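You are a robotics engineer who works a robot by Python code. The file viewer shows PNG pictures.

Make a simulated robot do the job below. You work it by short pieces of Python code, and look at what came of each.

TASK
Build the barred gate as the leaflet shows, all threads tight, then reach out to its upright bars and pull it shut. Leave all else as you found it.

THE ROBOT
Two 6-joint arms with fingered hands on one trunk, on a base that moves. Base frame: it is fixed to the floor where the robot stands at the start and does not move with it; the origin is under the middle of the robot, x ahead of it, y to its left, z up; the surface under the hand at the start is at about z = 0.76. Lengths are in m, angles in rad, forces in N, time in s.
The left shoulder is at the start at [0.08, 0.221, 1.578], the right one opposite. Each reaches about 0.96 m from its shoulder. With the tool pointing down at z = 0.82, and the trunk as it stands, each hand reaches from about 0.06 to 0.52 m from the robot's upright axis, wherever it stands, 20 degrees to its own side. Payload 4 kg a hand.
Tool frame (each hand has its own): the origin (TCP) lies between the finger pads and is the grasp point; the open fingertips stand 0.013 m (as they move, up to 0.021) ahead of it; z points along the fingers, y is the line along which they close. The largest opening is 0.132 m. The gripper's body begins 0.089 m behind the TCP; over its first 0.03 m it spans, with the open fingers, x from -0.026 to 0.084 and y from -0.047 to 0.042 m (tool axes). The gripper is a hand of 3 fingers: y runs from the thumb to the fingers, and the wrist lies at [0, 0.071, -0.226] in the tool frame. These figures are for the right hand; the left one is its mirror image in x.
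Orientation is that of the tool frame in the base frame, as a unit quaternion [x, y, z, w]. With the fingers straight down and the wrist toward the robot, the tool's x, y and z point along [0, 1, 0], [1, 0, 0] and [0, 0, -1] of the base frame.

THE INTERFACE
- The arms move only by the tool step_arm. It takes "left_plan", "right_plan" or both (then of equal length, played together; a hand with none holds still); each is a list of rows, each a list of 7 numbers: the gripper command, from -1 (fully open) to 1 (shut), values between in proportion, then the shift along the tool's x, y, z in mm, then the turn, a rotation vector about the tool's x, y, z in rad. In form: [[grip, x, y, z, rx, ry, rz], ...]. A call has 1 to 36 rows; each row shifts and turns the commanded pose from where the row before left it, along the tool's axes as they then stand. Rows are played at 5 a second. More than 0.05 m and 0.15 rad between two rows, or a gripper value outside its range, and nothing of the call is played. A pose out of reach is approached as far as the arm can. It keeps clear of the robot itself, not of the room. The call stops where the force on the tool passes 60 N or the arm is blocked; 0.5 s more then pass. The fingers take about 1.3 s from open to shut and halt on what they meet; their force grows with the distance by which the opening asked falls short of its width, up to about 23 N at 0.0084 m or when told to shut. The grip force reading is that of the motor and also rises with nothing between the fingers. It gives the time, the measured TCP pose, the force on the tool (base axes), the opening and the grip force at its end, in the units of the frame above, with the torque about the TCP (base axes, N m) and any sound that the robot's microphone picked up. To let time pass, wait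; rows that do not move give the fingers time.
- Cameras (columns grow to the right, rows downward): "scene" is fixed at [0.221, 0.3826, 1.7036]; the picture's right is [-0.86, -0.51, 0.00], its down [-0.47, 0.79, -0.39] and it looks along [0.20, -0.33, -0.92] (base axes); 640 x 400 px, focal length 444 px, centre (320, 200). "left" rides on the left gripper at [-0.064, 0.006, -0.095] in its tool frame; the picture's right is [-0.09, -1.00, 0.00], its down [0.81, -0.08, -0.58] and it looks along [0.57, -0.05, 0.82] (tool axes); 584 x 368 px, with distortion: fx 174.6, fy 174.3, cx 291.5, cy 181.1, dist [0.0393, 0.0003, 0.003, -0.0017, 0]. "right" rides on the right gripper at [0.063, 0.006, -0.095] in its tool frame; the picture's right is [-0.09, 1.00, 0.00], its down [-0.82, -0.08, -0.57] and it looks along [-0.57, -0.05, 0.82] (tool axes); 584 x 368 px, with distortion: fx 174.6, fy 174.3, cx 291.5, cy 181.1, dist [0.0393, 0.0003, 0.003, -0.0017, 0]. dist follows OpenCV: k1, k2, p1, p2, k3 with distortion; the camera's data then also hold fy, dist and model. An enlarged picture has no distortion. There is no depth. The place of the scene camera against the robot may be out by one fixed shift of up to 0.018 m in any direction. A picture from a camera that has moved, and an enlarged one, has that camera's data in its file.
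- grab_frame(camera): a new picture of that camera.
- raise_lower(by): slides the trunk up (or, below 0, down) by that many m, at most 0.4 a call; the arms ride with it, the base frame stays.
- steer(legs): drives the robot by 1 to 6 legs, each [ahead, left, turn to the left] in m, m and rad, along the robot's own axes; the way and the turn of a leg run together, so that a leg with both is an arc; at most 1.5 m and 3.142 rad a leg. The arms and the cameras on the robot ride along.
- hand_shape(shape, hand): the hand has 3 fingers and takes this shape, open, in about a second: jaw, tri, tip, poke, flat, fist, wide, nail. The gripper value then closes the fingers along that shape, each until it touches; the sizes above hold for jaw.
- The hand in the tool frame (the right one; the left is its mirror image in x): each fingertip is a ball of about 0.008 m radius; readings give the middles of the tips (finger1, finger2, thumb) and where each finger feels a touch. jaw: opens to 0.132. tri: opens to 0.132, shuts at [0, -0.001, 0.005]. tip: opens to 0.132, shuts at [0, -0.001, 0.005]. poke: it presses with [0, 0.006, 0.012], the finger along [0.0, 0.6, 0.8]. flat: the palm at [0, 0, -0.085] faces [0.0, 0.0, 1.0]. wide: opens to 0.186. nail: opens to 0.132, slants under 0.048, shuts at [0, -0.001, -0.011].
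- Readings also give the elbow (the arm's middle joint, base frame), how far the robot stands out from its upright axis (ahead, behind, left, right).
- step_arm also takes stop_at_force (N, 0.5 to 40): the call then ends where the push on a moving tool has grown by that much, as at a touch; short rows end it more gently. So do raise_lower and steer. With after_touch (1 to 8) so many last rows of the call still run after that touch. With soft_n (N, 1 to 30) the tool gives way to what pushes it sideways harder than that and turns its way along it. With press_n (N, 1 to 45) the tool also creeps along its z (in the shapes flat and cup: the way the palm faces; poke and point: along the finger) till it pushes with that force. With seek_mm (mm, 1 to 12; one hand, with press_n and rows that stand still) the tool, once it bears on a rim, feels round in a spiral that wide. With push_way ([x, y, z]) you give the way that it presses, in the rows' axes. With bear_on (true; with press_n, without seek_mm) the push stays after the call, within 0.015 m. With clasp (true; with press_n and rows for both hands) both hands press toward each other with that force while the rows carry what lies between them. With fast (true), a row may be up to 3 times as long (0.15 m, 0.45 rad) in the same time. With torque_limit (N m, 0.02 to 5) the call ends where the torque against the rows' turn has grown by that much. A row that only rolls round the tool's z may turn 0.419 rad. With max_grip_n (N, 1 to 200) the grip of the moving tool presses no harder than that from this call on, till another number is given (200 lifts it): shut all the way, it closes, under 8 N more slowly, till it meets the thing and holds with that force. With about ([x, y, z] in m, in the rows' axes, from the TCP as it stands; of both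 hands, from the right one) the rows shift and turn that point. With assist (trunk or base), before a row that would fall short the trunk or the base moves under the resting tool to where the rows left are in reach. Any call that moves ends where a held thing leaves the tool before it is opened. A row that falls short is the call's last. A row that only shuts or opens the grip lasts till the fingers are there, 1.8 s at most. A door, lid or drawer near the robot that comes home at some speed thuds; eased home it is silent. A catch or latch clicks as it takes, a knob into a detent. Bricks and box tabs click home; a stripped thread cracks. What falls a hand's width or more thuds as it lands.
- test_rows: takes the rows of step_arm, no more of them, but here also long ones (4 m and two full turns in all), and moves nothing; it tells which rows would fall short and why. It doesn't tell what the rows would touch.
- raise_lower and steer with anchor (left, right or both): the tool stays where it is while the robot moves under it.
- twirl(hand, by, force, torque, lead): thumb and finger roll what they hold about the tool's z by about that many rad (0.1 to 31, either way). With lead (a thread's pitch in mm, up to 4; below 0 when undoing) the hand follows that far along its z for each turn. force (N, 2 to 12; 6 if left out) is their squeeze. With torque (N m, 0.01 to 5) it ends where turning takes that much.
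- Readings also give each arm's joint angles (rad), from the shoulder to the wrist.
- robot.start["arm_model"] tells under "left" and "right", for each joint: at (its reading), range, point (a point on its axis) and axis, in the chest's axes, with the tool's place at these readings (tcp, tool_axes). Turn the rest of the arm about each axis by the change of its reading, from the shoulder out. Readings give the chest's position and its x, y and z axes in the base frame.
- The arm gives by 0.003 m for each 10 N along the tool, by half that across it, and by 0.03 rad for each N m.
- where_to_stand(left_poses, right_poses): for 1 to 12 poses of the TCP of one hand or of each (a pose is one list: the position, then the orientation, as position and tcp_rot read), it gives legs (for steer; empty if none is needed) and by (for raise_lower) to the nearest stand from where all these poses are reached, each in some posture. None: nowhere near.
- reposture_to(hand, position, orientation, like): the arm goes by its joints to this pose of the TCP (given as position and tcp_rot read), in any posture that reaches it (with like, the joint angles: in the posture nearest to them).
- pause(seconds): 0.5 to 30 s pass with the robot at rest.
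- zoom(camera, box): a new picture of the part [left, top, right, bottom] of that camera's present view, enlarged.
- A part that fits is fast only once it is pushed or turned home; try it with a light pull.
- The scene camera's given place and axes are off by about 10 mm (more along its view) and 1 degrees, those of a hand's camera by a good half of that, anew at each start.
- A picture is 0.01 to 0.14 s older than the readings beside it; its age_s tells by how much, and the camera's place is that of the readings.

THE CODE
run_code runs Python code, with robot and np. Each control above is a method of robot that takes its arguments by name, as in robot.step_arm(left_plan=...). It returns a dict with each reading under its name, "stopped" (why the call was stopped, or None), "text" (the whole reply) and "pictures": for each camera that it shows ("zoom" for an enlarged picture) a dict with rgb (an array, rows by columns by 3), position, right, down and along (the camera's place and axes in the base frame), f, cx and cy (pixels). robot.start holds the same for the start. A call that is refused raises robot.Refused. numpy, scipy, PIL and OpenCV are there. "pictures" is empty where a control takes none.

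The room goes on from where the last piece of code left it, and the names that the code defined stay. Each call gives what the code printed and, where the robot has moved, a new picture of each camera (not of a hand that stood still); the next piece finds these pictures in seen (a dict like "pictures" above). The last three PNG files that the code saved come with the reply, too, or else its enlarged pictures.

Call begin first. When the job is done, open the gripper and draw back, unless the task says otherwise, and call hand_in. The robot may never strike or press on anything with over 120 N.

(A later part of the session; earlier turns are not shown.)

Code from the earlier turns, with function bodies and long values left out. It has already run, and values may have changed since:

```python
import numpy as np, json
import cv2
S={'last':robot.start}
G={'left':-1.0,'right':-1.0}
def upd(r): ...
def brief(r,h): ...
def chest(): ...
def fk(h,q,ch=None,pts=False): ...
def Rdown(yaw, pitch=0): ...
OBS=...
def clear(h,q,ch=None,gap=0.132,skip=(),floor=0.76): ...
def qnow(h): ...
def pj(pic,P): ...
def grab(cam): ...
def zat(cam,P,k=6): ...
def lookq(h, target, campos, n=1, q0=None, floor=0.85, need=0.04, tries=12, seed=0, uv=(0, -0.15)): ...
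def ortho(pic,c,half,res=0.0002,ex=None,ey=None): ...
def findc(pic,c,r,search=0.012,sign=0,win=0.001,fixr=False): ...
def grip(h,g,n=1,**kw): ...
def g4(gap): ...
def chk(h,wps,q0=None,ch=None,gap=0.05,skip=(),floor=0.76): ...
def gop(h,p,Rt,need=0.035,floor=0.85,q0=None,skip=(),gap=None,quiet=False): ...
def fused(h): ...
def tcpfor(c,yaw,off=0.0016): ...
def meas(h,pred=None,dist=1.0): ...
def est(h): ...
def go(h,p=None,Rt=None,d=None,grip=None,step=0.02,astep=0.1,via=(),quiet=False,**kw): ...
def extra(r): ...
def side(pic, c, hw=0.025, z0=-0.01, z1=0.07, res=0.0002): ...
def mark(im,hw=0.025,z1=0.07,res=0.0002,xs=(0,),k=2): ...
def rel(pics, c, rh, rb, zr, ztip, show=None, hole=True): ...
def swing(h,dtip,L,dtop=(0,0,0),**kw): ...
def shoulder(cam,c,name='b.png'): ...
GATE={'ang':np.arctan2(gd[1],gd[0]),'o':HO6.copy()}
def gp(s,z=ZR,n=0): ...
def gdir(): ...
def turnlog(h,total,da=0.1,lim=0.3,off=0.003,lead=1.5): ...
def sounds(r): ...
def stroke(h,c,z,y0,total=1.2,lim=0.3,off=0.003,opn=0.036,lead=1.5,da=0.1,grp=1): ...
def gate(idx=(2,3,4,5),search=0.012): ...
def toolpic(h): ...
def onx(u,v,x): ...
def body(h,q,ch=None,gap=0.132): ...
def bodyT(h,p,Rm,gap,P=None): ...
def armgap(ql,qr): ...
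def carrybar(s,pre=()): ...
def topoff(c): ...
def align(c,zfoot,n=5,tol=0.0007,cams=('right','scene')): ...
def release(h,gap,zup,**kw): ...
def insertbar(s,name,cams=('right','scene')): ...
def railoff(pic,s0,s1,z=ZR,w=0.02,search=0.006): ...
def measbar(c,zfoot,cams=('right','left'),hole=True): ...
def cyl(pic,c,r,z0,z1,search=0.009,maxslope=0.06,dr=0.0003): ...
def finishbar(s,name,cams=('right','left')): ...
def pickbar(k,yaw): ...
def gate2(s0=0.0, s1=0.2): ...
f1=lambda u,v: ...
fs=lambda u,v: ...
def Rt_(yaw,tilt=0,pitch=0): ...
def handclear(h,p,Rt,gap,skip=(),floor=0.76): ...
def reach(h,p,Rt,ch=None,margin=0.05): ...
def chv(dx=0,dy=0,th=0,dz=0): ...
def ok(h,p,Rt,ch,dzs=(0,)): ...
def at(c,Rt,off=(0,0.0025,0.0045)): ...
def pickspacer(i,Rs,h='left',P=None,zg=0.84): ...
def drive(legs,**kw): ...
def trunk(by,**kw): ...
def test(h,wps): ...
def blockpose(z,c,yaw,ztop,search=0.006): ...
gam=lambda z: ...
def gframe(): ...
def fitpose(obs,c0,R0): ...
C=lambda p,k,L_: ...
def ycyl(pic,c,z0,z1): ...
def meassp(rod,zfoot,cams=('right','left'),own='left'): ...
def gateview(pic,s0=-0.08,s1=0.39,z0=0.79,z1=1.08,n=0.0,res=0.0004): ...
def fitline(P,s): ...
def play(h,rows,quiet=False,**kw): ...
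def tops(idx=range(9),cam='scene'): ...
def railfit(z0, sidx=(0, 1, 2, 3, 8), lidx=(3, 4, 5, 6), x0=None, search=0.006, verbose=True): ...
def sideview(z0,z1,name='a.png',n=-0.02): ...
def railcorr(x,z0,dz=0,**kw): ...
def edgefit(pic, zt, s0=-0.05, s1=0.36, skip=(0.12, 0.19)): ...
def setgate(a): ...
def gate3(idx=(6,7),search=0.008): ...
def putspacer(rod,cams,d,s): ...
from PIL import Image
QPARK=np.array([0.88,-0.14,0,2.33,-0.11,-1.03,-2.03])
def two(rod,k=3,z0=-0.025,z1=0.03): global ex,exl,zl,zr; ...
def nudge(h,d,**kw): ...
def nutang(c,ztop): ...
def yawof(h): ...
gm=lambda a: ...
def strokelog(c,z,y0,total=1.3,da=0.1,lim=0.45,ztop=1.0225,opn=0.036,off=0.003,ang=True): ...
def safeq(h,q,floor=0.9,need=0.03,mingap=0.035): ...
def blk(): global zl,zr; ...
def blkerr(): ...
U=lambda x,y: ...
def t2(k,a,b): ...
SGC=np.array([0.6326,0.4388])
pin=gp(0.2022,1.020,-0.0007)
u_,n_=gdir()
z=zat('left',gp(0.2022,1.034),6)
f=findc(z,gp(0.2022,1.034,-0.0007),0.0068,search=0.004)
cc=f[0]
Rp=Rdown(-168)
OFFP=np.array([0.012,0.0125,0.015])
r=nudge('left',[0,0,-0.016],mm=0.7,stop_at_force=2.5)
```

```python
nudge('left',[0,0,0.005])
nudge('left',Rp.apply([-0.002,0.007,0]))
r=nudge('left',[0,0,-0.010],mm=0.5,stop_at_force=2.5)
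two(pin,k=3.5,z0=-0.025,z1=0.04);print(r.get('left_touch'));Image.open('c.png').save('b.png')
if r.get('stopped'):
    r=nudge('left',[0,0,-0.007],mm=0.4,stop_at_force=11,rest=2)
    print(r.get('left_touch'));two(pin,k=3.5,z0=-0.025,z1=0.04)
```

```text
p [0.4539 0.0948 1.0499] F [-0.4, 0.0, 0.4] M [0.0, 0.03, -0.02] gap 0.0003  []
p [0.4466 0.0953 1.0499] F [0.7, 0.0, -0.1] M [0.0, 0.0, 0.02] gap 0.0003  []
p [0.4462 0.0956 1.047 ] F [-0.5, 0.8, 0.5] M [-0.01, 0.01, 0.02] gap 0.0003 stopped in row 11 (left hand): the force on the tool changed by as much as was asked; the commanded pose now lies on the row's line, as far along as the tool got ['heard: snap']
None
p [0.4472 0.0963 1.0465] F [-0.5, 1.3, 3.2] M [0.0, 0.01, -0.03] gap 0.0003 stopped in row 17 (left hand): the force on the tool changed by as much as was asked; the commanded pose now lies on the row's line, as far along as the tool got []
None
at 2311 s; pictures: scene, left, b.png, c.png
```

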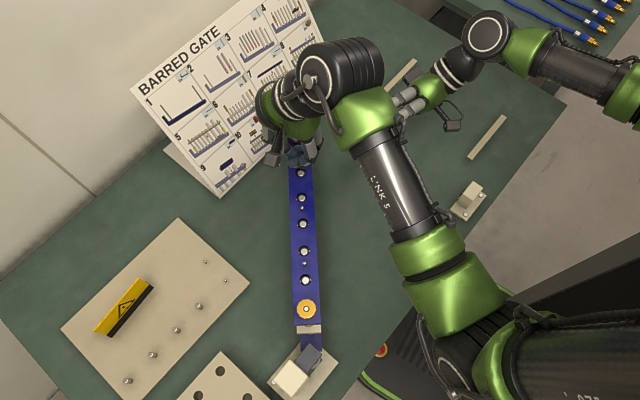

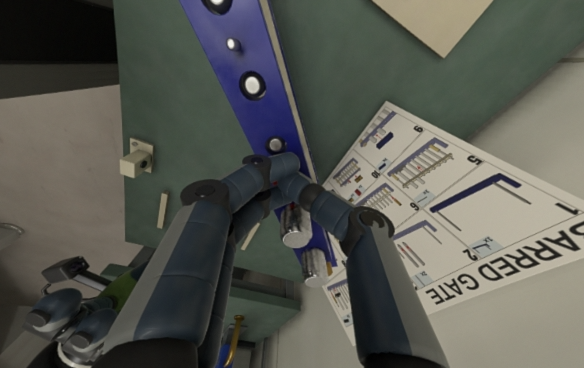

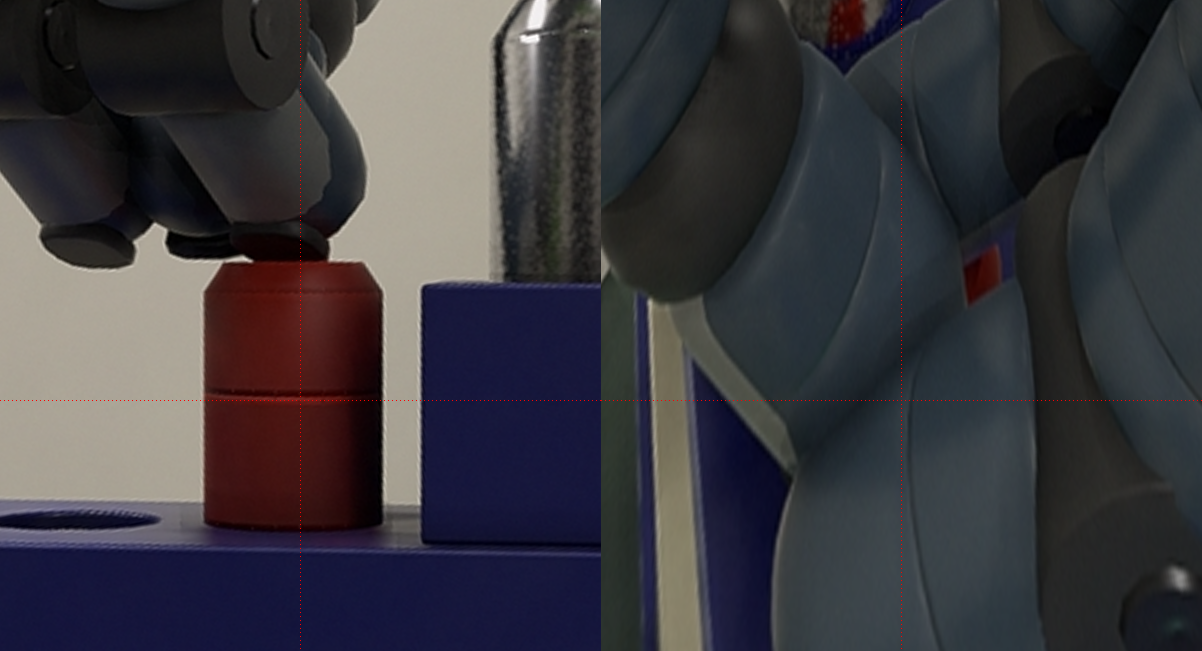

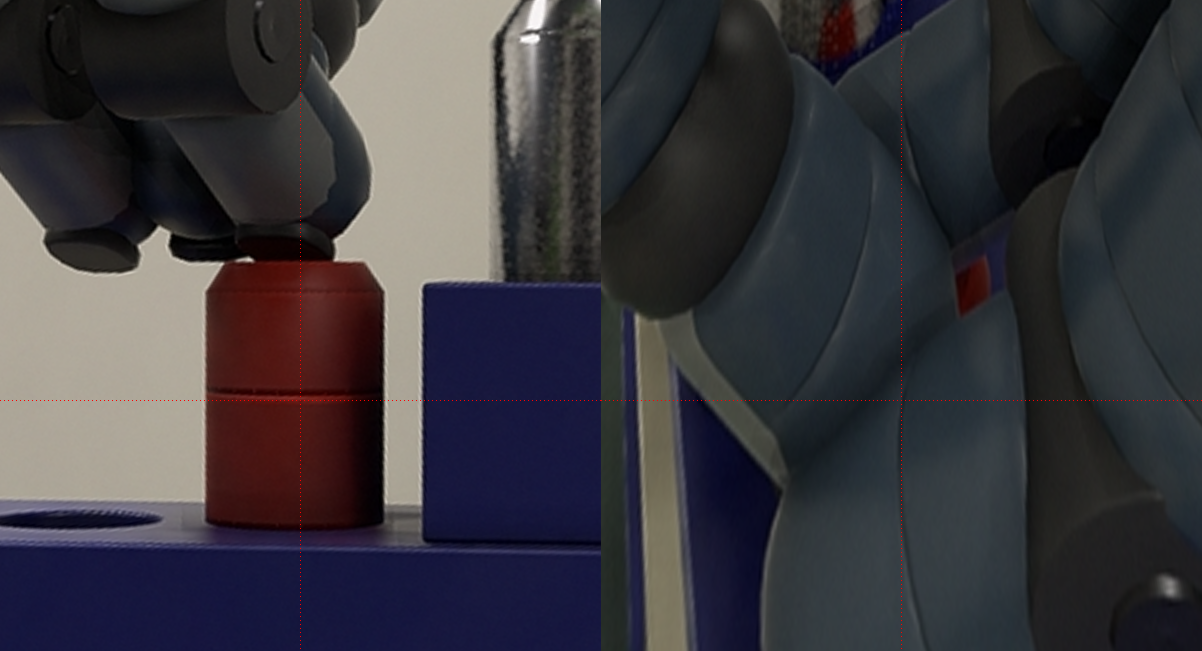

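```python
nudge('left',[0,0,0.04],mm=5)
grip('left',g4(0.04))
go('left',[0.47,0.25,1.11],Rdown(-150),via=[(est('left')[0]+[0,0,0.02],None)],quiet=True)
OBS['cap']=(gp(0.2022,1.01),gp(0.2022,1.026),0.009)
gate3();u_,n_=gdir()
ya=np.degrees(GATE['ang'])+180
for tilt in(-60,-70):
    Rq=Rt_(ya,tilt);print(gframe().inv().apply(Rq.apply([[1,0,0],[0,1,0],[0,0,1]])).round(2))
    OFFQ=np.array([-0.012,0.003,0.004])
    tgt=gp(0.2675,0.8338+0.008,-0.010)
    for dz in (0,-0.06):
        cp,cR=chest();ch=(cp+[0,0,dz],cR)
        chk('right',[(at(tgt+d,Rq,OFFQ),Rq) for d in(-0.07*n_+[0,0,0.02],[0,0,0.012],[0,0,0])],ch=ch,gap=0.0)
```

```text
p [0.4473 0.0957 1.0854] F [-0.3, 0.3, 0.1] M [-0.04, 0.0, -0.02] gap 0.0003  []
gate -55.13 [-0.04  0.05]
[[-0.   -0.5  -0.87]
 [-1.    0.   -0.  ]
 [ 0.    0.87 -0.5 ]]
[ 0.411 -0.024  0.853] [-0.63 -0.31  1.23 -1.71 -0.73  0.19] err 0.0 elbow [ 0.01 -0.22  1.2 ] (0.0598, 'mid0')
[0.469 0.016 0.845] [-0.62 -0.12  1.04 -1.71 -0.72  0.2 ] err 0.0 elbow [ 0.07 -0.18  1.2 ] (0.0041, 'H1')
[0.469 0.016 0.833] [-0.62 -0.09  0.96 -1.77 -0.73  0.27] err 0.0 elbow [ 0.08 -0.18  1.2 ] (0.0028, 'rail')
[ 0.411 -0.024  0.853] [-0.63 -0.42  1.52 -1.5  -0.72 -0.08] err 0.0 elbow [-0.02 -0.25  1.15] (0.0598, 'mid0')
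[0.469 0.016 0.845] [-0.62 -0.24  1.36 -1.47 -0.72 -0.12] err 0.0 elbow [ 0.03 -0.21  1.14] (0.0041, 'H1')
[0.469 0.016 0.833] [-0.62 -0.22  1.31 -1.51 -0.71 -0.06] err 0.0 elbow [ 0.04 -0.2   1.14] (0.0028, 'rail')
[[-0.   -0.34 -0.94]
 [-1.    0.    0.  ]
 [ 0.    0.94 -0.34]]
[ 0.412 -0.023  0.852] [-0.63 -0.25  1.02 -2.02 -0.82  0.63] err 0.0 elbow [ 0.03 -0.21  1.2 ] (0.0455, 'table')
[0.47  0.017 0.844] [-0.62 -0.05  0.8  -2.05 -0.83  0.66] err 0.0 elbow [ 0.09 -0.17  1.2 ] (0.0044, 'H0')
[0.47  0.017 0.832] [-0.62  0.    0.68 -2.1  -0.86  0.74] err 0.0 elbow [ 0.1  -0.16  1.2 ] (-0.0006, 'rail')
[ 0.412 -0.023  0.852] [-0.63 -0.39  1.37 -1.83 -0.75  0.36] err 0.0 elbow [-0.01 -0.24  1.15] (0.0455, 'table')
[0.47  0.017 0.844] [-0.62 -0.21  1.21 -1.82 -0.74  0.33] err 0.0 elbow [ 0.04 -0.2   1.14] (0.0044, 'H0')
[0.47  0.017 0.832] [-0.62 -0.19  1.14 -1.86 -0.75  0.39] err 0.0 elbow [ 0.05 -0.2   1.14] (-0.0006, 'rail')
at 2317 s; pictures: scene, left, 2554_zoom.png, 2555_zoom.png
```

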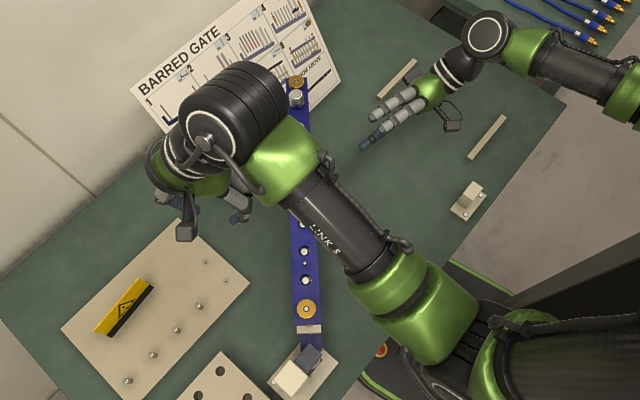

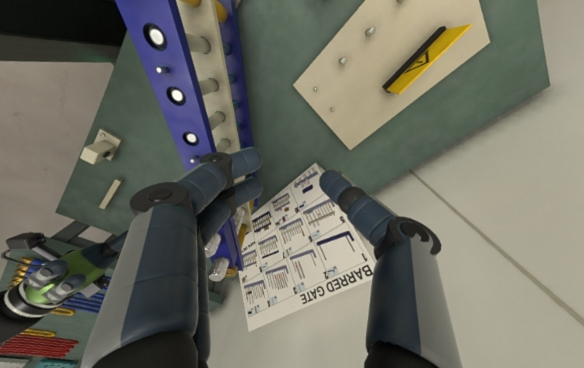

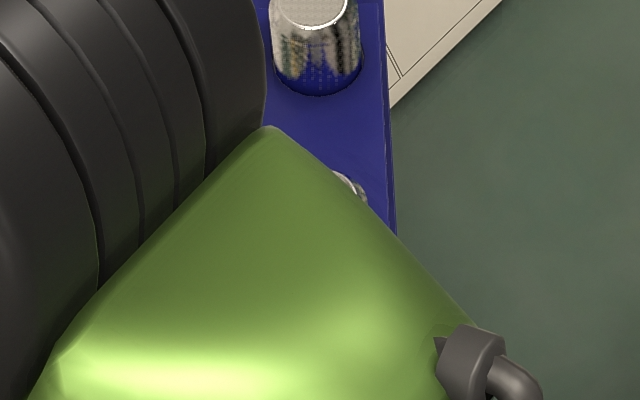

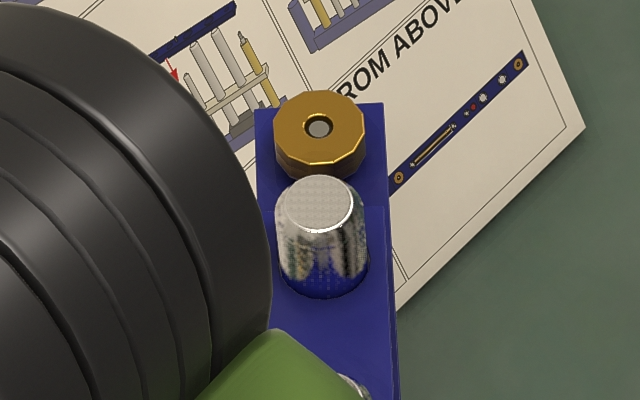

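```python
Rq=Rt_(ya,-65);OFFQ=np.array([0.012,0.002,0.004]);tgt=gp(0.2675,0.8338+0.008,-0.0125)
for d in(-0.07*n_+[0,0,0.012],[0,0,0.007],[0,0,0]):
    p=at(tgt+d,Rq,OFFQ)
    print(p,handclear('right',p,Rq,0.0),handclear('right',p,Rq,0.0,skip=('H0','H1')))
grip('right',0.93,2,max_grip_n=200);print(S['last']['right_fingertips'])
p0=at(tgt-0.07*n_+[0,0,0.012],Rq,OFFQ)
q1,e=reach('right',p0,Rq);print(q1,e,clear('right',q1,gap=0.0),armgap(qnow('left'),q1))
safeq('right',q1,floor=0.78,need=0.03)
go('right',at(tgt-0.03*n_+[0,0,0.008],Rq,OFFQ),Rq,step=0.01,stop_at_force=3)
zr=zat('right',gp(0.2675,0.84),2);Image.fromarray(gm(zr['rgb'])).resize((1168,744)).save('a.png')
Image.fromarray(gm(gateview(zr,0.20,0.34,0.79,0.91,n=0,res=0.0002))).save('b.png')
```

```text
[ 0.4175 -0.0187  0.8664] (0.0466, 'mid0') (0.0466, 'mid0')
[0.4749 0.0213 0.8614] (-0.0011, 'H1') (0.0048, 'mid0')
[0.4749 0.0213 0.8544] (-0.0011, 'H1') (0.0104, 'mid0')
[[0.0122, 0.0092, 0.0061], [-0.0121, 0.0098, 0.0044], [-0.0001, -0.011, 0.004]]
[-0.6325 -0.3009  0.      1.2023 -1.8133 -0.7508  0.3422] 3.441809602157616e-12 (0.0466, 'mid0') 0.2622744786166697
min arm gap 0.188
right t 2328.4 p [0.4494 0.0039 0.8617] err mm [-0.8 -0.2 -0.6] rot mrad [-2. -1. -0.] F [-0.8, 0.8, -0.1] M [0.01, 0.02, -0.01] gap 0.0041 gf 0.1
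at 2328 s; pictures: scene, right, a.png, b.png
```

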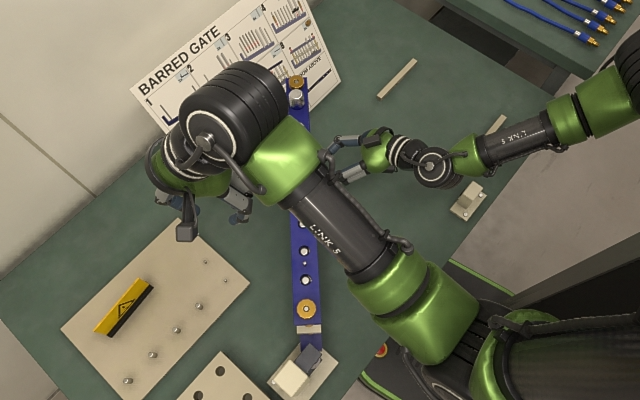

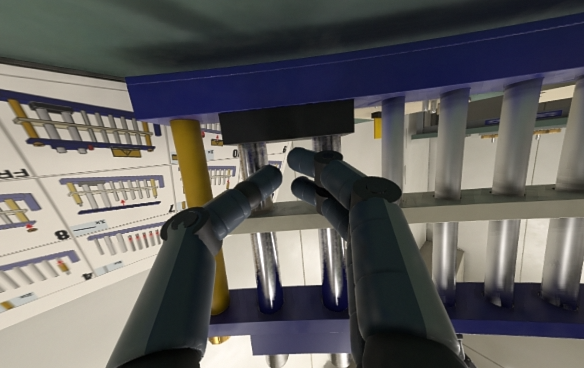

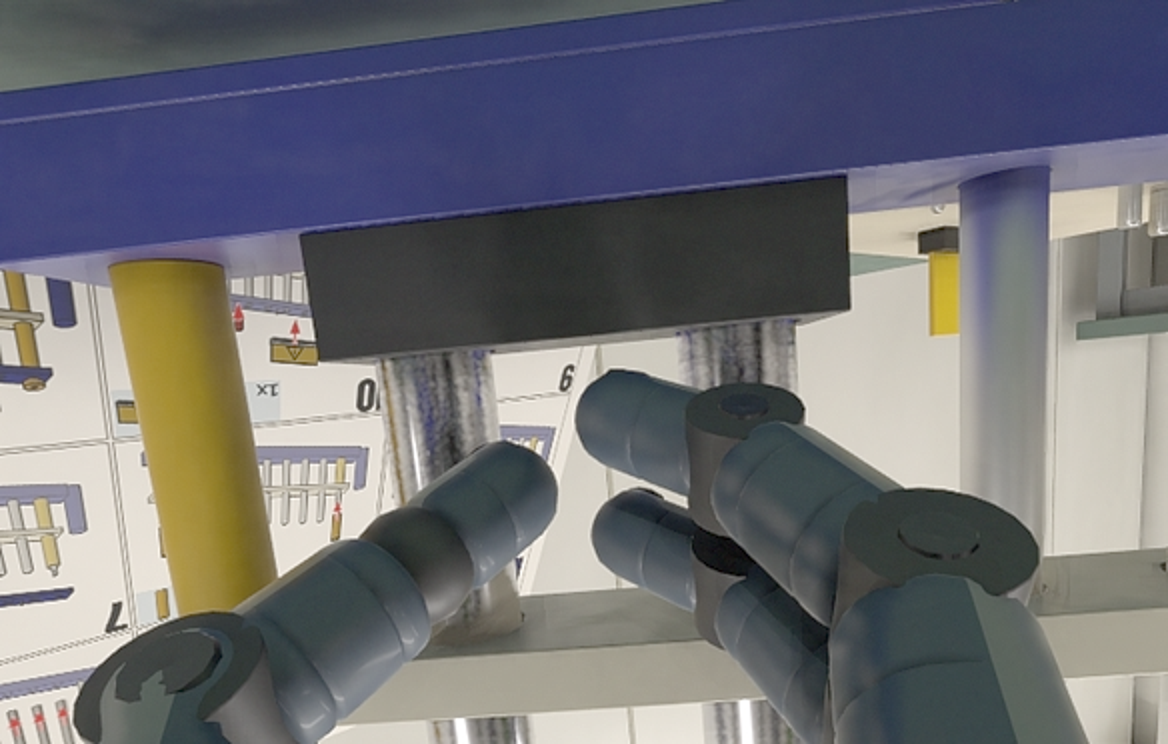

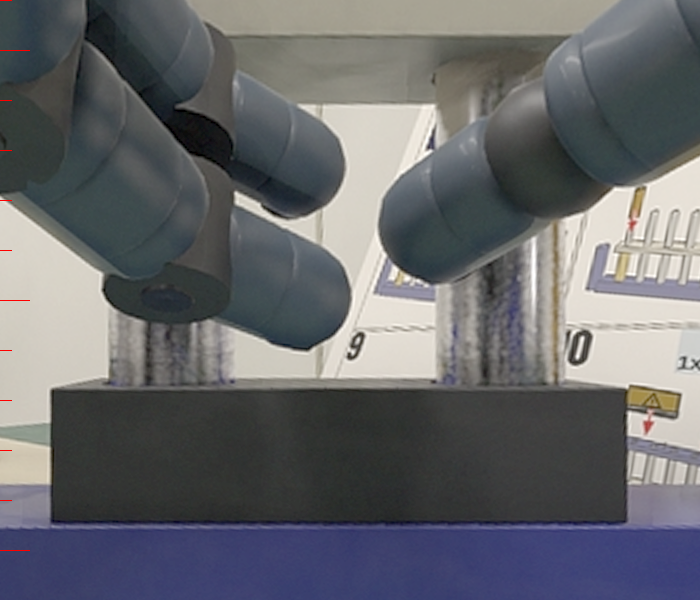

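```python
grip('right',0.975,2);print(S['last']['right_fingertips'])
OFFQ=np.array([0.012,0.0015,0.0035])
r=go('right',at(tgt+[0,0,0.004],Rq,OFFQ),Rq,step=0.003,stop_at_force=2)
zr=zat('right',gp(0.2675,0.84),2);Image.fromarray(gm(gateview(zr,0.20,0.34,0.79,0.91,n=-0.012,res=0.0002))).save('a.png')
r=nudge('right',[0,0,-0.012],mm=0.5,stop_at_force=8,rest=2)
zr=zat('right',gp(0.2675,0.84),2);Image.fromarray(gm(gateview(zr,0.20,0.34,0.79,0.91,n=-0.018,res=0.0002))).save('b.png')
```

```text
[[0.0117, 0.0015, 0.004], [-0.0114, 0.002, 0.003], [-0.0009, -0.0009, 0.0009]]
right t 2332.1 p [0.4747 0.0218 0.8582] err mm [-0.3 -0.2  0. ] rot mrad [ 2.  3. -0.] F [0.0, -0.8, 1.2] M [0.01, 0.01, 0.0] gap 0.0 gf 22.6 
p [0.4752 0.0211 0.854 ] F [-0.4, 0.2, 2.5] M [0.02, 0.0, 0.0] gap 0.0 stopped in row 18 (right hand): the force on the tool changed by as much as was asked; the commanded pose now lies on the row's line, as far along as the tool got []
at 2336 s; pictures: scene, right, a.png, b.png
```

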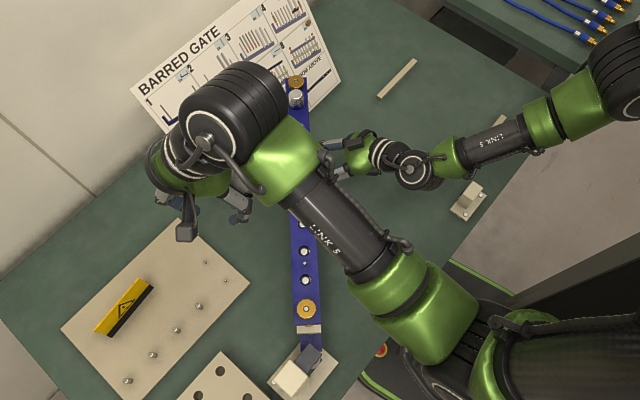

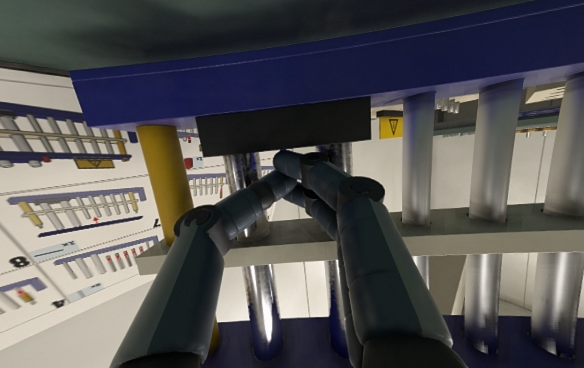

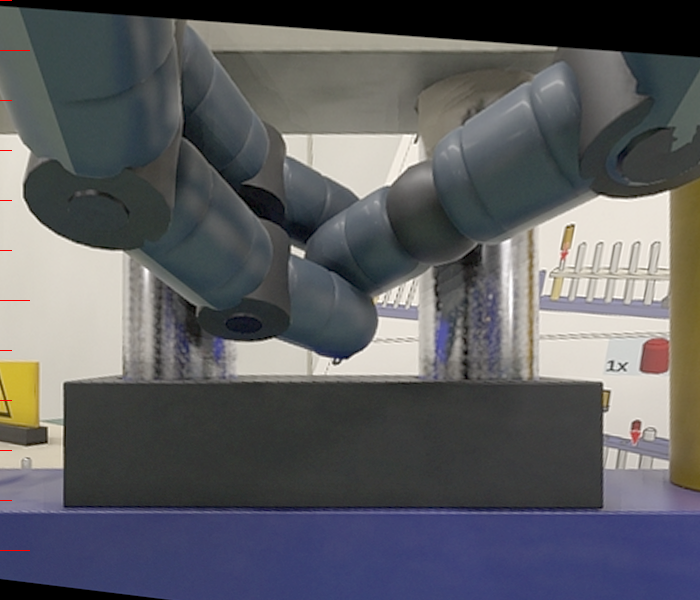

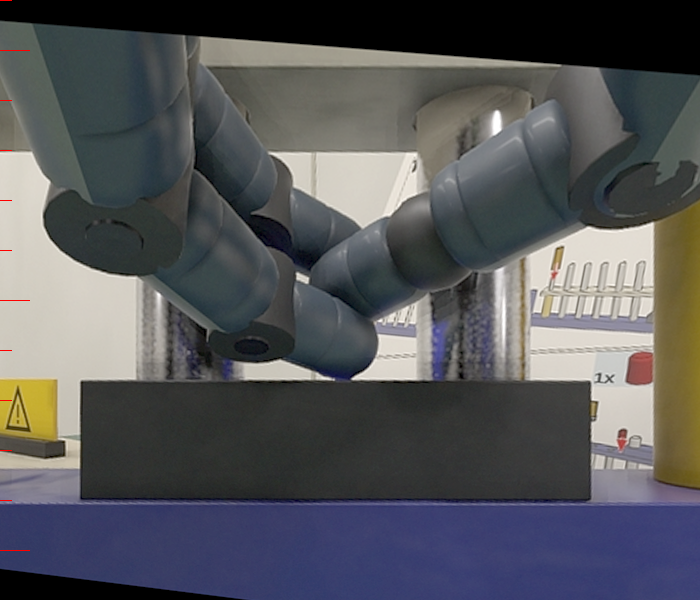

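```python
nudge('right',[0,0,0.004])
go('right',d=-0.08*n_+[0,0,0.005],step=0.008,stop_at_force=3)
go('right',d=-0.03*n_+[0,0,0.06],step=0.02,quiet=True)
grip('right',-1,2)
safeq('right',QPARK,floor=0.8)
Rs=Rdown(-182.7)
for by_,dz in [(0.2,-0.05),(0.26,-0.05),(0.30,-0.05),(0.34,-0.05)]:
    print(by_,dz)
    chk('left',[(np.array([*SGC,z]),Rs) for z in (0.815,0.88)],ch=chv(0,by_,0,dz),gap=0.02,floor=0.6,skip=[f'sign{i}' for i in range(6)])
```

```text
p [0.4753 0.0213 0.8581] F [-1.3, 0.4, 0.2] M [0.03, -0.01, -0.02] gap 0.0  []
right t 2340.6 p [ 0.4103 -0.0243  0.863 ] err mm [ 0.6  0.2 -0.1] rot mrad [-6. -1. -0.] F [-0.6, 0.3, -0.6] M [0.04, -0.01, -0.01] gap 0.0 gf 23.1 
min arm gap 0.238
0.2 -0.05
[0.633 0.439 0.815] [ 0.05  0.39  0.82  0.13 -0.52  2.95] err 0.0012 elbow [0.26 0.43 1.2 ] (0.1151, 'nearnut')
[0.633 0.439 0.88 ] [ 0.05  0.3   1.15  0.09 -0.76  3.  ] err 0.0006 elbow [0.23 0.43 1.18] (0.1155, 'nearnut')
0.26 -0.05
[0.633 0.439 0.815] [-0.1   0.4   0.8  -0.15 -0.51 -2.95] err 0.0134 elbow [0.26 0.46 1.2 ] (0.1324, 'nearnut')
[0.633 0.439 0.88 ] [-0.1   0.31  1.14 -0.11 -0.76 -3.  ] err 0.014 elbow [0.23 0.46 1.18] (0.135, 'nearnut')
0.3 -0.05
[0.633 0.439 0.815] [-0.16  0.41  0.79 -0.14 -0.51 -2.93] err 0.0 elbow [0.26 0.49 1.2 ] (0.1541, 'nearnut')
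[0.633 0.439 0.88 ] [-0.16  0.32  1.13 -0.1  -0.76 -2.98] err 0.0 elbow [0.23 0.49 1.18] (0.1572, 'nearnut')
0.34 -0.05
[0.633 0.439 0.815] [-0.24  0.45  0.73 -0.25 -0.5  -2.77] err 0.0 elbow [0.27 0.51 1.21] (0.172, 'top1')
[0.633 0.439 0.88 ] [-0.24  0.35  1.09 -0.18 -0.76 -2.86] err 0.0 elbow [0.24 0.52 1.19] (0.1752, 'top1')
at 2347 s; pictures: scene, right
```

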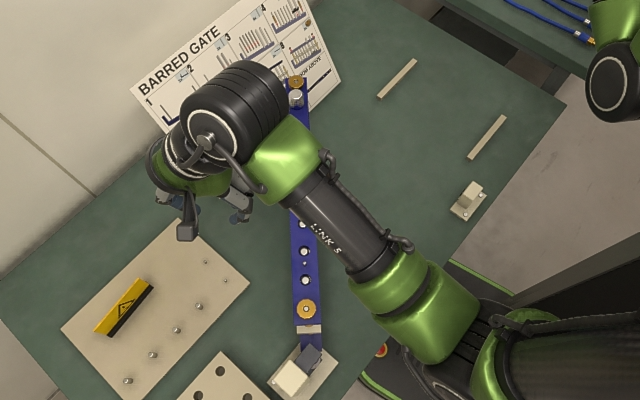

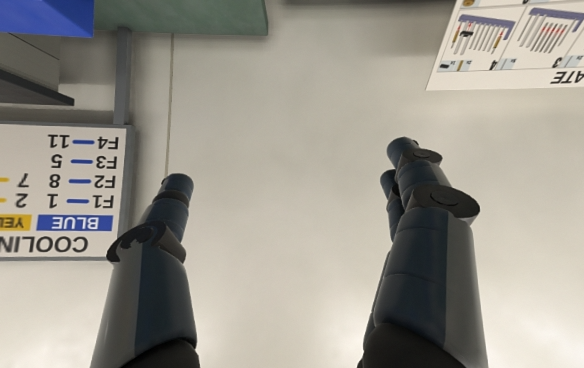

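```python
q=lookq('left',np.array([0.0,0.8,0.3]),np.array([0.33,0.45,1.2]),floor=1.0,need=0.05,tries=20)
print(q,None if q is None else fk('left',q)[0])
QL0=qnow('left')
safeq('left',q,floor=1.0,need=0.04)
pic=grab('left') if 'grab' in globals() else None
im=gm(pic['rgb']).copy();im=cv2.resize(im,None,fx=2,fy=2,interpolation=cv2.INTER_CUBIC)
for zz,col in ((0,(255,0,0)),(0.76,(0,0,255))):
    P=np.array([[x,y,zz] for x,y in [(-0.32,0.3),(-0.32,0.7),(0.3,0.7),(0.3,0.3)]]);P=np.concatenate([np.linspace(P[i],P[i+1],30) for i in range(3)])
    if zz==0:
        for u,v in pj(pic,P):cv2.circle(im,(int(2*u),int(2*v)),2,col,-1)
Image.fromarray(im).save('a.png')
```

```text
[ 0.1348 -0.1334  0.      1.8932 -1.112  -1.5879 -2.9018] [0.3047 0.4818 1.0937]
min arm gap 0.268
at 2349 s; pictures: scene, left, a.png
```

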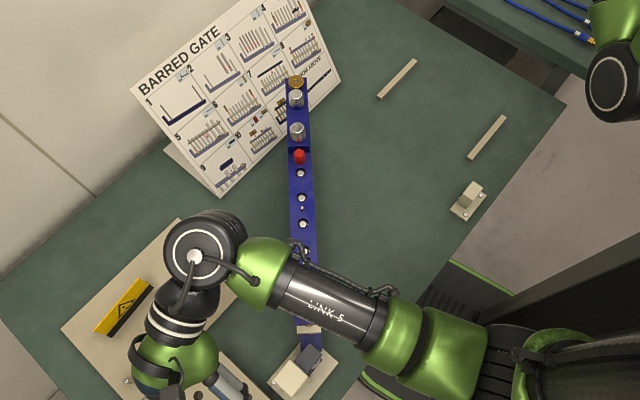

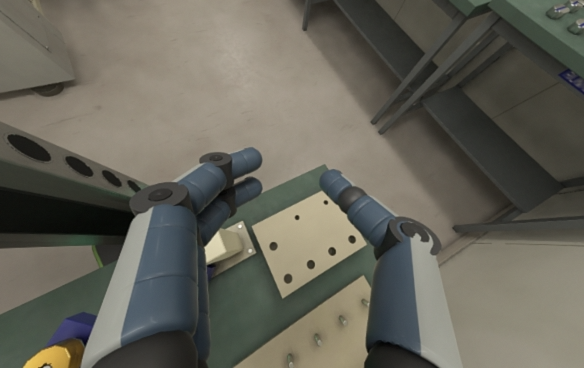

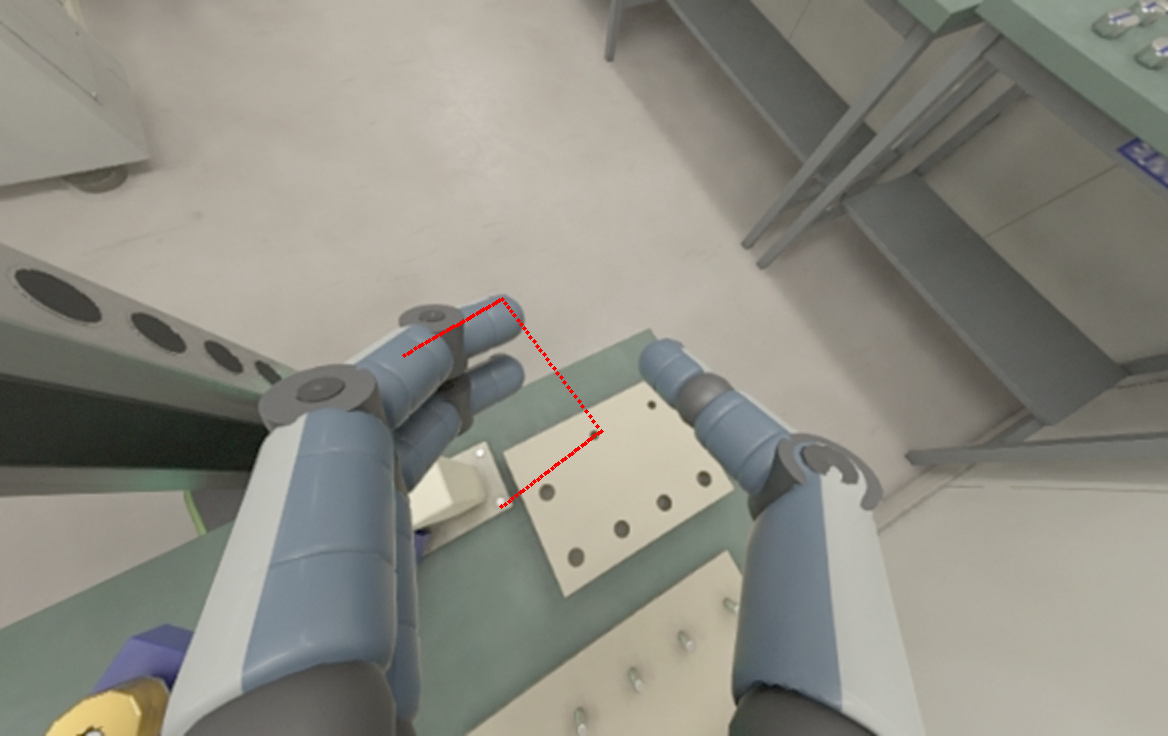

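```python
safeq('left',QL0,floor=1.0,need=0.035)
upd(robot.hand_shape(shape='jaw',hand='left'));G['left']=-1;grip('left',g4(0.03))
go('left',[0.50,0.22,1.12],Rdown(-160),quiet=True)
x,y,th=S['last']['robot x, y, heading']
drive([[0.0,0.335-y,0]])
trunk(-0.05)
wps=[(np.array([0.60,0.45,0.97]),Rdown(-175)),(np.array([*SGC,0.875]),Rs)]
chk('left',wps+[(np.array([*SGC,0.812]),Rs)],gap=0.03,floor=0.6)
go('left',*wps[1],via=wps[:1],step=0.025)
zs=zat('left',np.array([*SGC,0.81]),1.5);Image.fromarray(gm(zs['rgb'])).resize((1168,744)).save('a.png')
im=ortho(zs,np.array([*SGC,0.8325]),0.075,0.00015);im[::4,500]=(255,0,0);im[500,::4]=(255,0,0);Image.fromarray(gm(im)).save('b.png')
```

```text
min arm gap 0.268
base [-0.0075, 0.334, 0.001]  []
trunk [-0.775, 0.065] [-0.005, 0.3313, 1.5233]  []
[0.6  0.45 0.97] [-0.24  0.25  1.51 -0.23 -1.09 -2.79] err 0.0 elbow [0.2  0.52 1.17] (0.1241, 'sign5')
[0.633 0.439 0.875] [-0.22  0.37  1.05 -0.16 -0.74 -2.89] err 0.0 elbow [0.24 0.51 1.19] (0.0347, 'sign5')
[0.633 0.439 0.812] [-0.22  0.47  0.69 -0.23 -0.49 -2.8 ] err 0.0 elbow [0.27 0.51 1.21] (0.0109, 'sign3')
left t 2363.3 p [0.6337 0.44   0.8731] err mm [ 1.1  1.2 -1.9] rot mrad [-1.  1. -1.] F [-0.1, 0.4, -0.2] M [0.0, -0.01, 0.0] gap 0.0294 gf 0.0
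at 2363 s; pictures: scene, right, left, a.png, b.png
```

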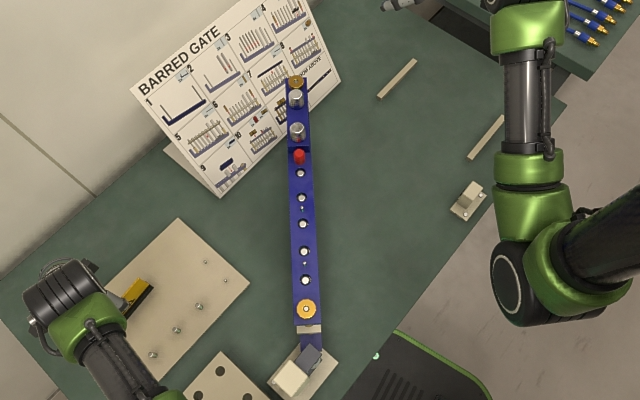

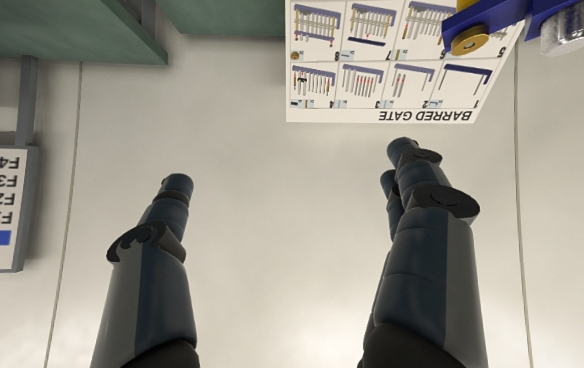

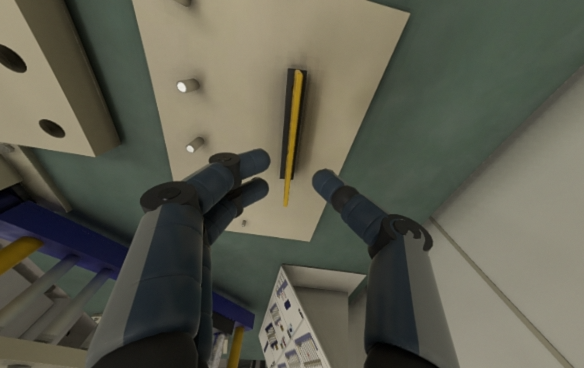

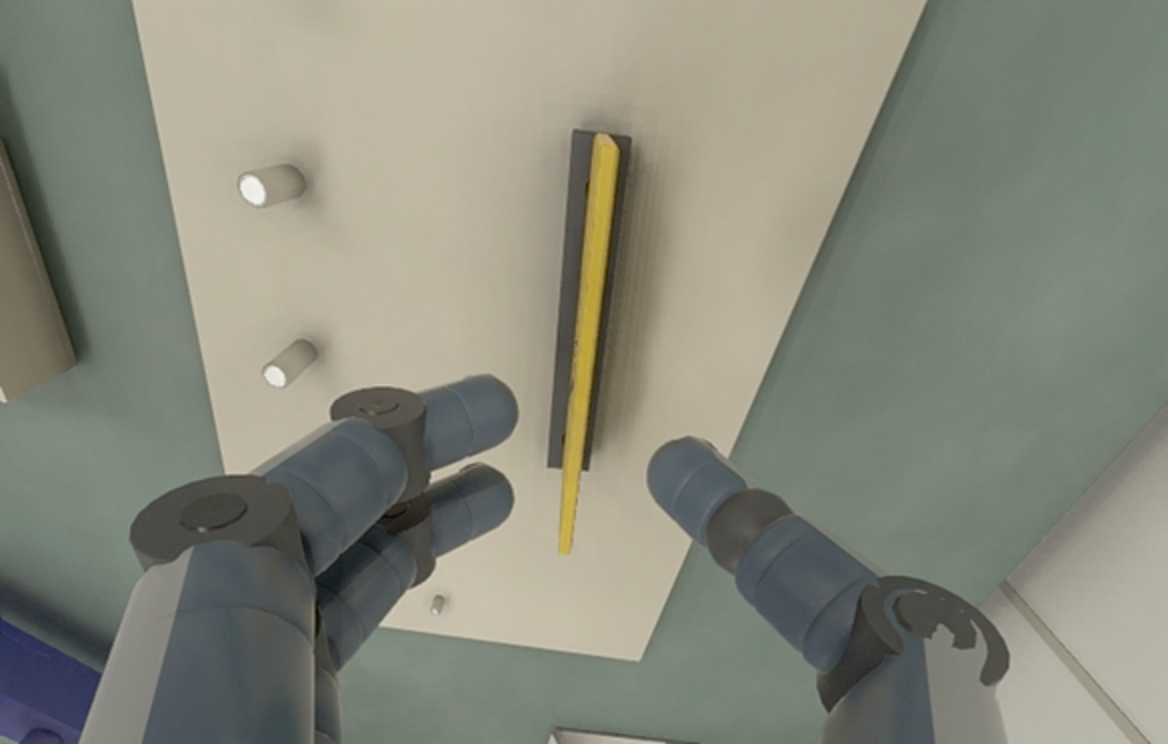

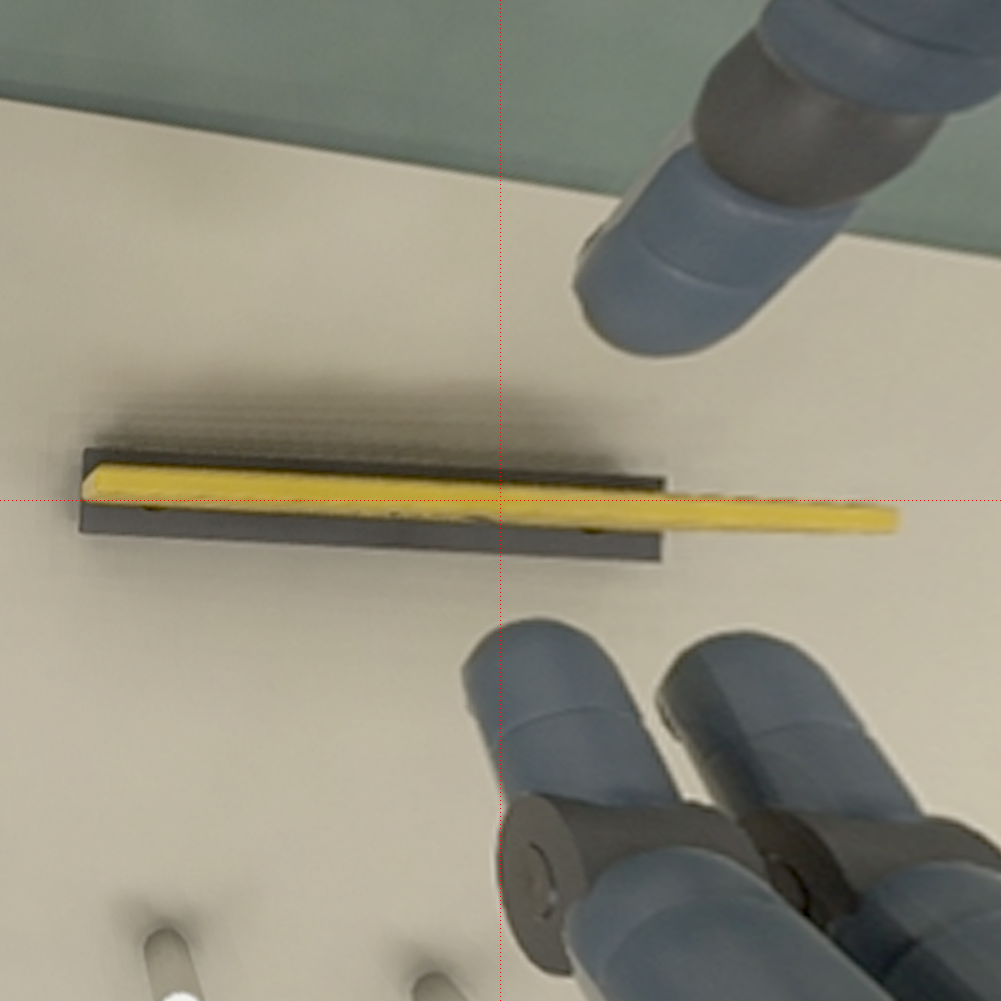

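```python
Rs=Rdown(-183);grip('left',g4(0.022))
go('left',[SGC[0]+0.0003,SGC[1],0.845],Rs,quiet=True)
r=go('left',[SGC[0]+0.0003,SGC[1],0.8035],Rs,step=0.006,stop_at_force=2.5);assert not r['stopped']
grip('left',g4(0.010))
r=grip('left',1,3,max_grip_n=16);brief(r,'left');print(r['left_fingertips'],r.get('left_touch'))
pg,Rg=meas('left')
r=go('left',d=[0,0,0.018],step=0.003,stop_at_force=6)
r=go('left',d=[0,0,0.05],step=0.01)
p,Rt=est('left')
zs=zat('left',p+[0,0.01,0],1.3);Image.fromarray(gm(zs['rgb'])).resize((1168,744)).save('a.png')
```

```text
left t 2367.4 p [0.6327 0.4391 0.8035] err mm [-0.2  0.3 -0. ] rot mrad [-1. -0.  2.] F [0.5, -0.3, -0.1] M [0.02, 0.0, -0.03] gap 0.0231 gf 0.1 
left t 2369.8 p [0.632  0.4409 0.8024] q [-0.69   0.724 -0.001 -0.001] F [-0.8, 0.4, 0.1] M [-0.04, 0.02, 0.0] gap 0.0003 gf 15.9  
[[-0.0124, 0.0091, 0.0048], [0.0114, 0.0075, 0.0057], [-0.0003, -0.0067, 0.0038]] [[-0.0121, 0.0035, 0.0045], [0.0106, 0.003, 0.005], [0.0001, -0.0013, 0.0049]]
left t 2371.5 p [0.6323 0.4391 0.8218] err mm [-0.2 -0.4  0.6] rot mrad [-0.  0. -0.] F [0.0, -0.6, -0.8] M [0.0, 0.01, 0.02] gap 0.0003 gf 15.9 
left t 2373.1 p [0.6322 0.4388 0.8717] err mm [-0.1 -0.3 -0.1] rot mrad [-0. -0. -0.] F [0.8, 0.1, -1.8] M [0.01, -0.02, -0.01] gap 0.0003 gf 16.9
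at 2373 s; pictures: scene, left, a.png
```

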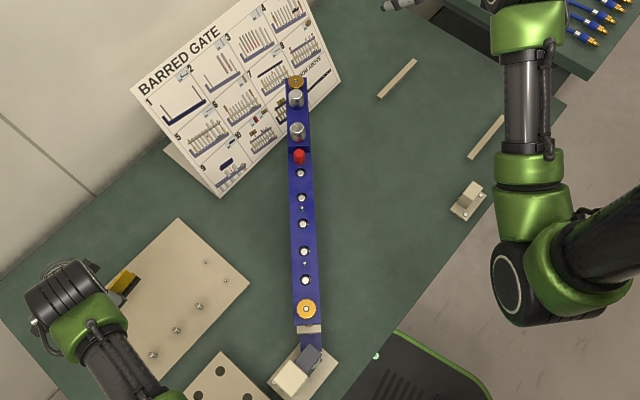

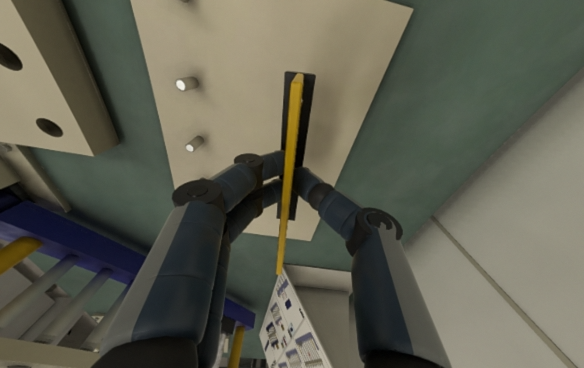

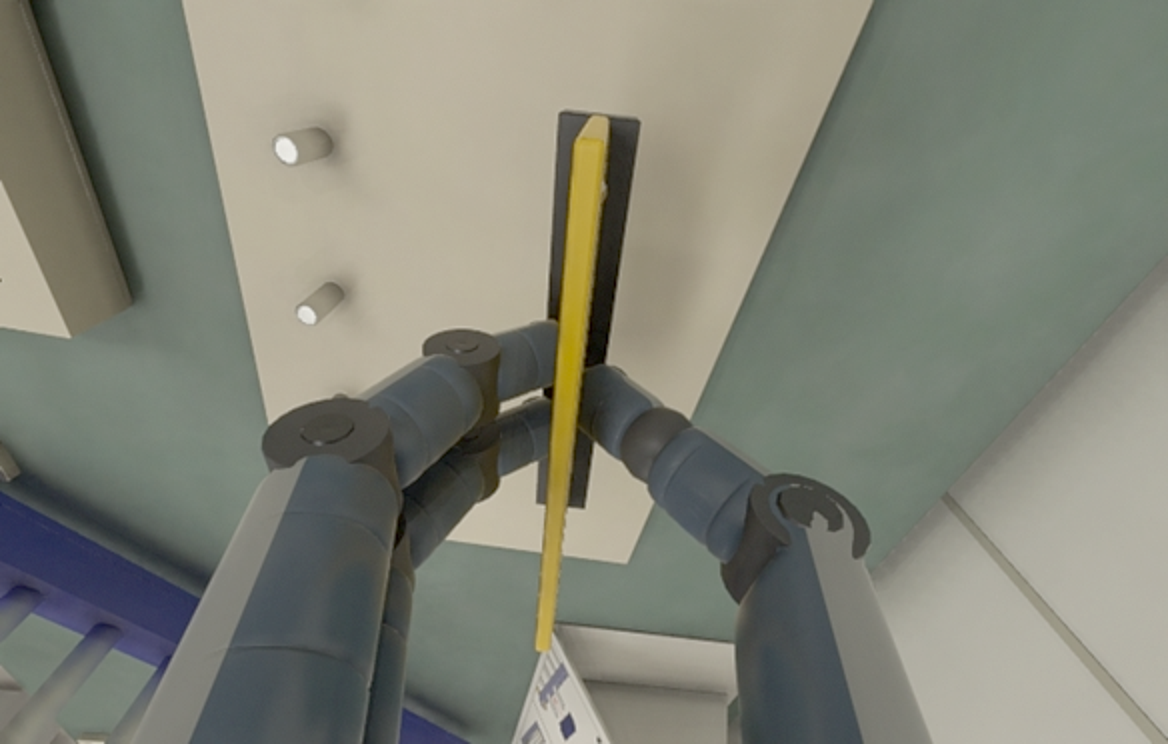

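```python
for i in range(6):OBS.pop(f'sign{i}')
go('left',[0.53,0.50,1.07],Rdown(-160),via=[([0.60,0.45,0.97],Rdown(-175))],step=0.025,quiet=True)
trunk(0.05)
x,y,th=S['last']['robot x, y, heading']
drive([[0.0,0.04-y,0]])
gate3();u_,n_=gdir();ya=np.degrees(GATE['ang'])-90;Rg_=Rdown(ya)
sp=gp(0.0672,1.020,-0.0007)
chk('left',[(sp+[0,0,0.035+dz],Rg_) for dz in (0.05,0.012,-0.012)],gap=0.004)
ql,_=reach('left',sp+[0,0,0.03],Rg_)
for cp in [(0.22,-0.03,1.03),(0.24,-0.06,1.03),(0.2,-0.01,1.03)]:
    q=lookq('right',sp,np.array(cp),floor=0.9,need=0.03)
    print(cp,None if q is None else (np.round(q,2),np.round(fk('right',q)[0],3),clear('right',q),round(float(armgap(ql,q)),3)))
z=zat('scene',sp,6)
for s in (0.0222,0.1122):
    f=findc(z,gp(s,1.02,-0.0007),0.002,search=0.004);print(f,gframe().inv().apply(f[0]-gp(s,1.02)))
```

```text
trunk [-0.825, 0.015] [-0.0043, 0.3328, 1.5723]  []
base [-0.0096, 0.0377, 0.008]  []
gate -55.88 [-1.61  0.1 ]
[0.366 0.192 1.105] [-0.43 -0.26  2.33 -0.58 -1.65 -2.29] err 0.0 elbow [0.02 0.28 1.2 ] (0.0817, 'top0')
[0.366 0.192 1.067] [-0.43 -0.29  2.24 -0.58 -1.54 -2.22] err 0.0 elbow [0.01 0.29 1.2 ] (0.0437, 'top0')
[0.366 0.192 1.043] [-0.43 -0.31  2.18 -0.58 -1.48 -2.18] err 0.0 elbow [0.   0.29 1.2 ] (0.0198, 'top0')
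(0.22, -0.03, 1.03) (array([-0.11, -0.48,  0.  ,  1.84,  0.83, -1.16, -1.68]), array([0.294, 0.058, 1.027]), (0.1063, 'top0'), 0.055)
(0.24, -0.06, 1.03) (array([-0.06, -0.49,  0.  ,  1.93,  0.72, -1.12, -1.95]), array([0.303, 0.037, 1.032]), (0.0944, 'top0'), 0.069)
(0.2, -0.01, 1.03) (array([-0.13, -0.48,  0.  ,  1.69,  1.07, -1.2 , -1.52]), array([0.283, 0.07 , 1.021]), (0.1178, 'mid0'), 0.06)
(array([0.3431, 0.2297, 1.02  ]), np.float64(0.0020587485290695954), 0.00010557561393816402, 0.9666666666666667) [0.001  0.0016 0.    ]
(array([0.3947, 0.1561, 1.02  ]), np.float64(0.0021247218362697227), 0.00013305879930514315, 0.9777777777777777) [0.0009 0.003  0.    ]
at 2380 s; pictures: scene, right, left, 2616_zoom.png, 2617_zoom.png, 2618_zoom.png
```

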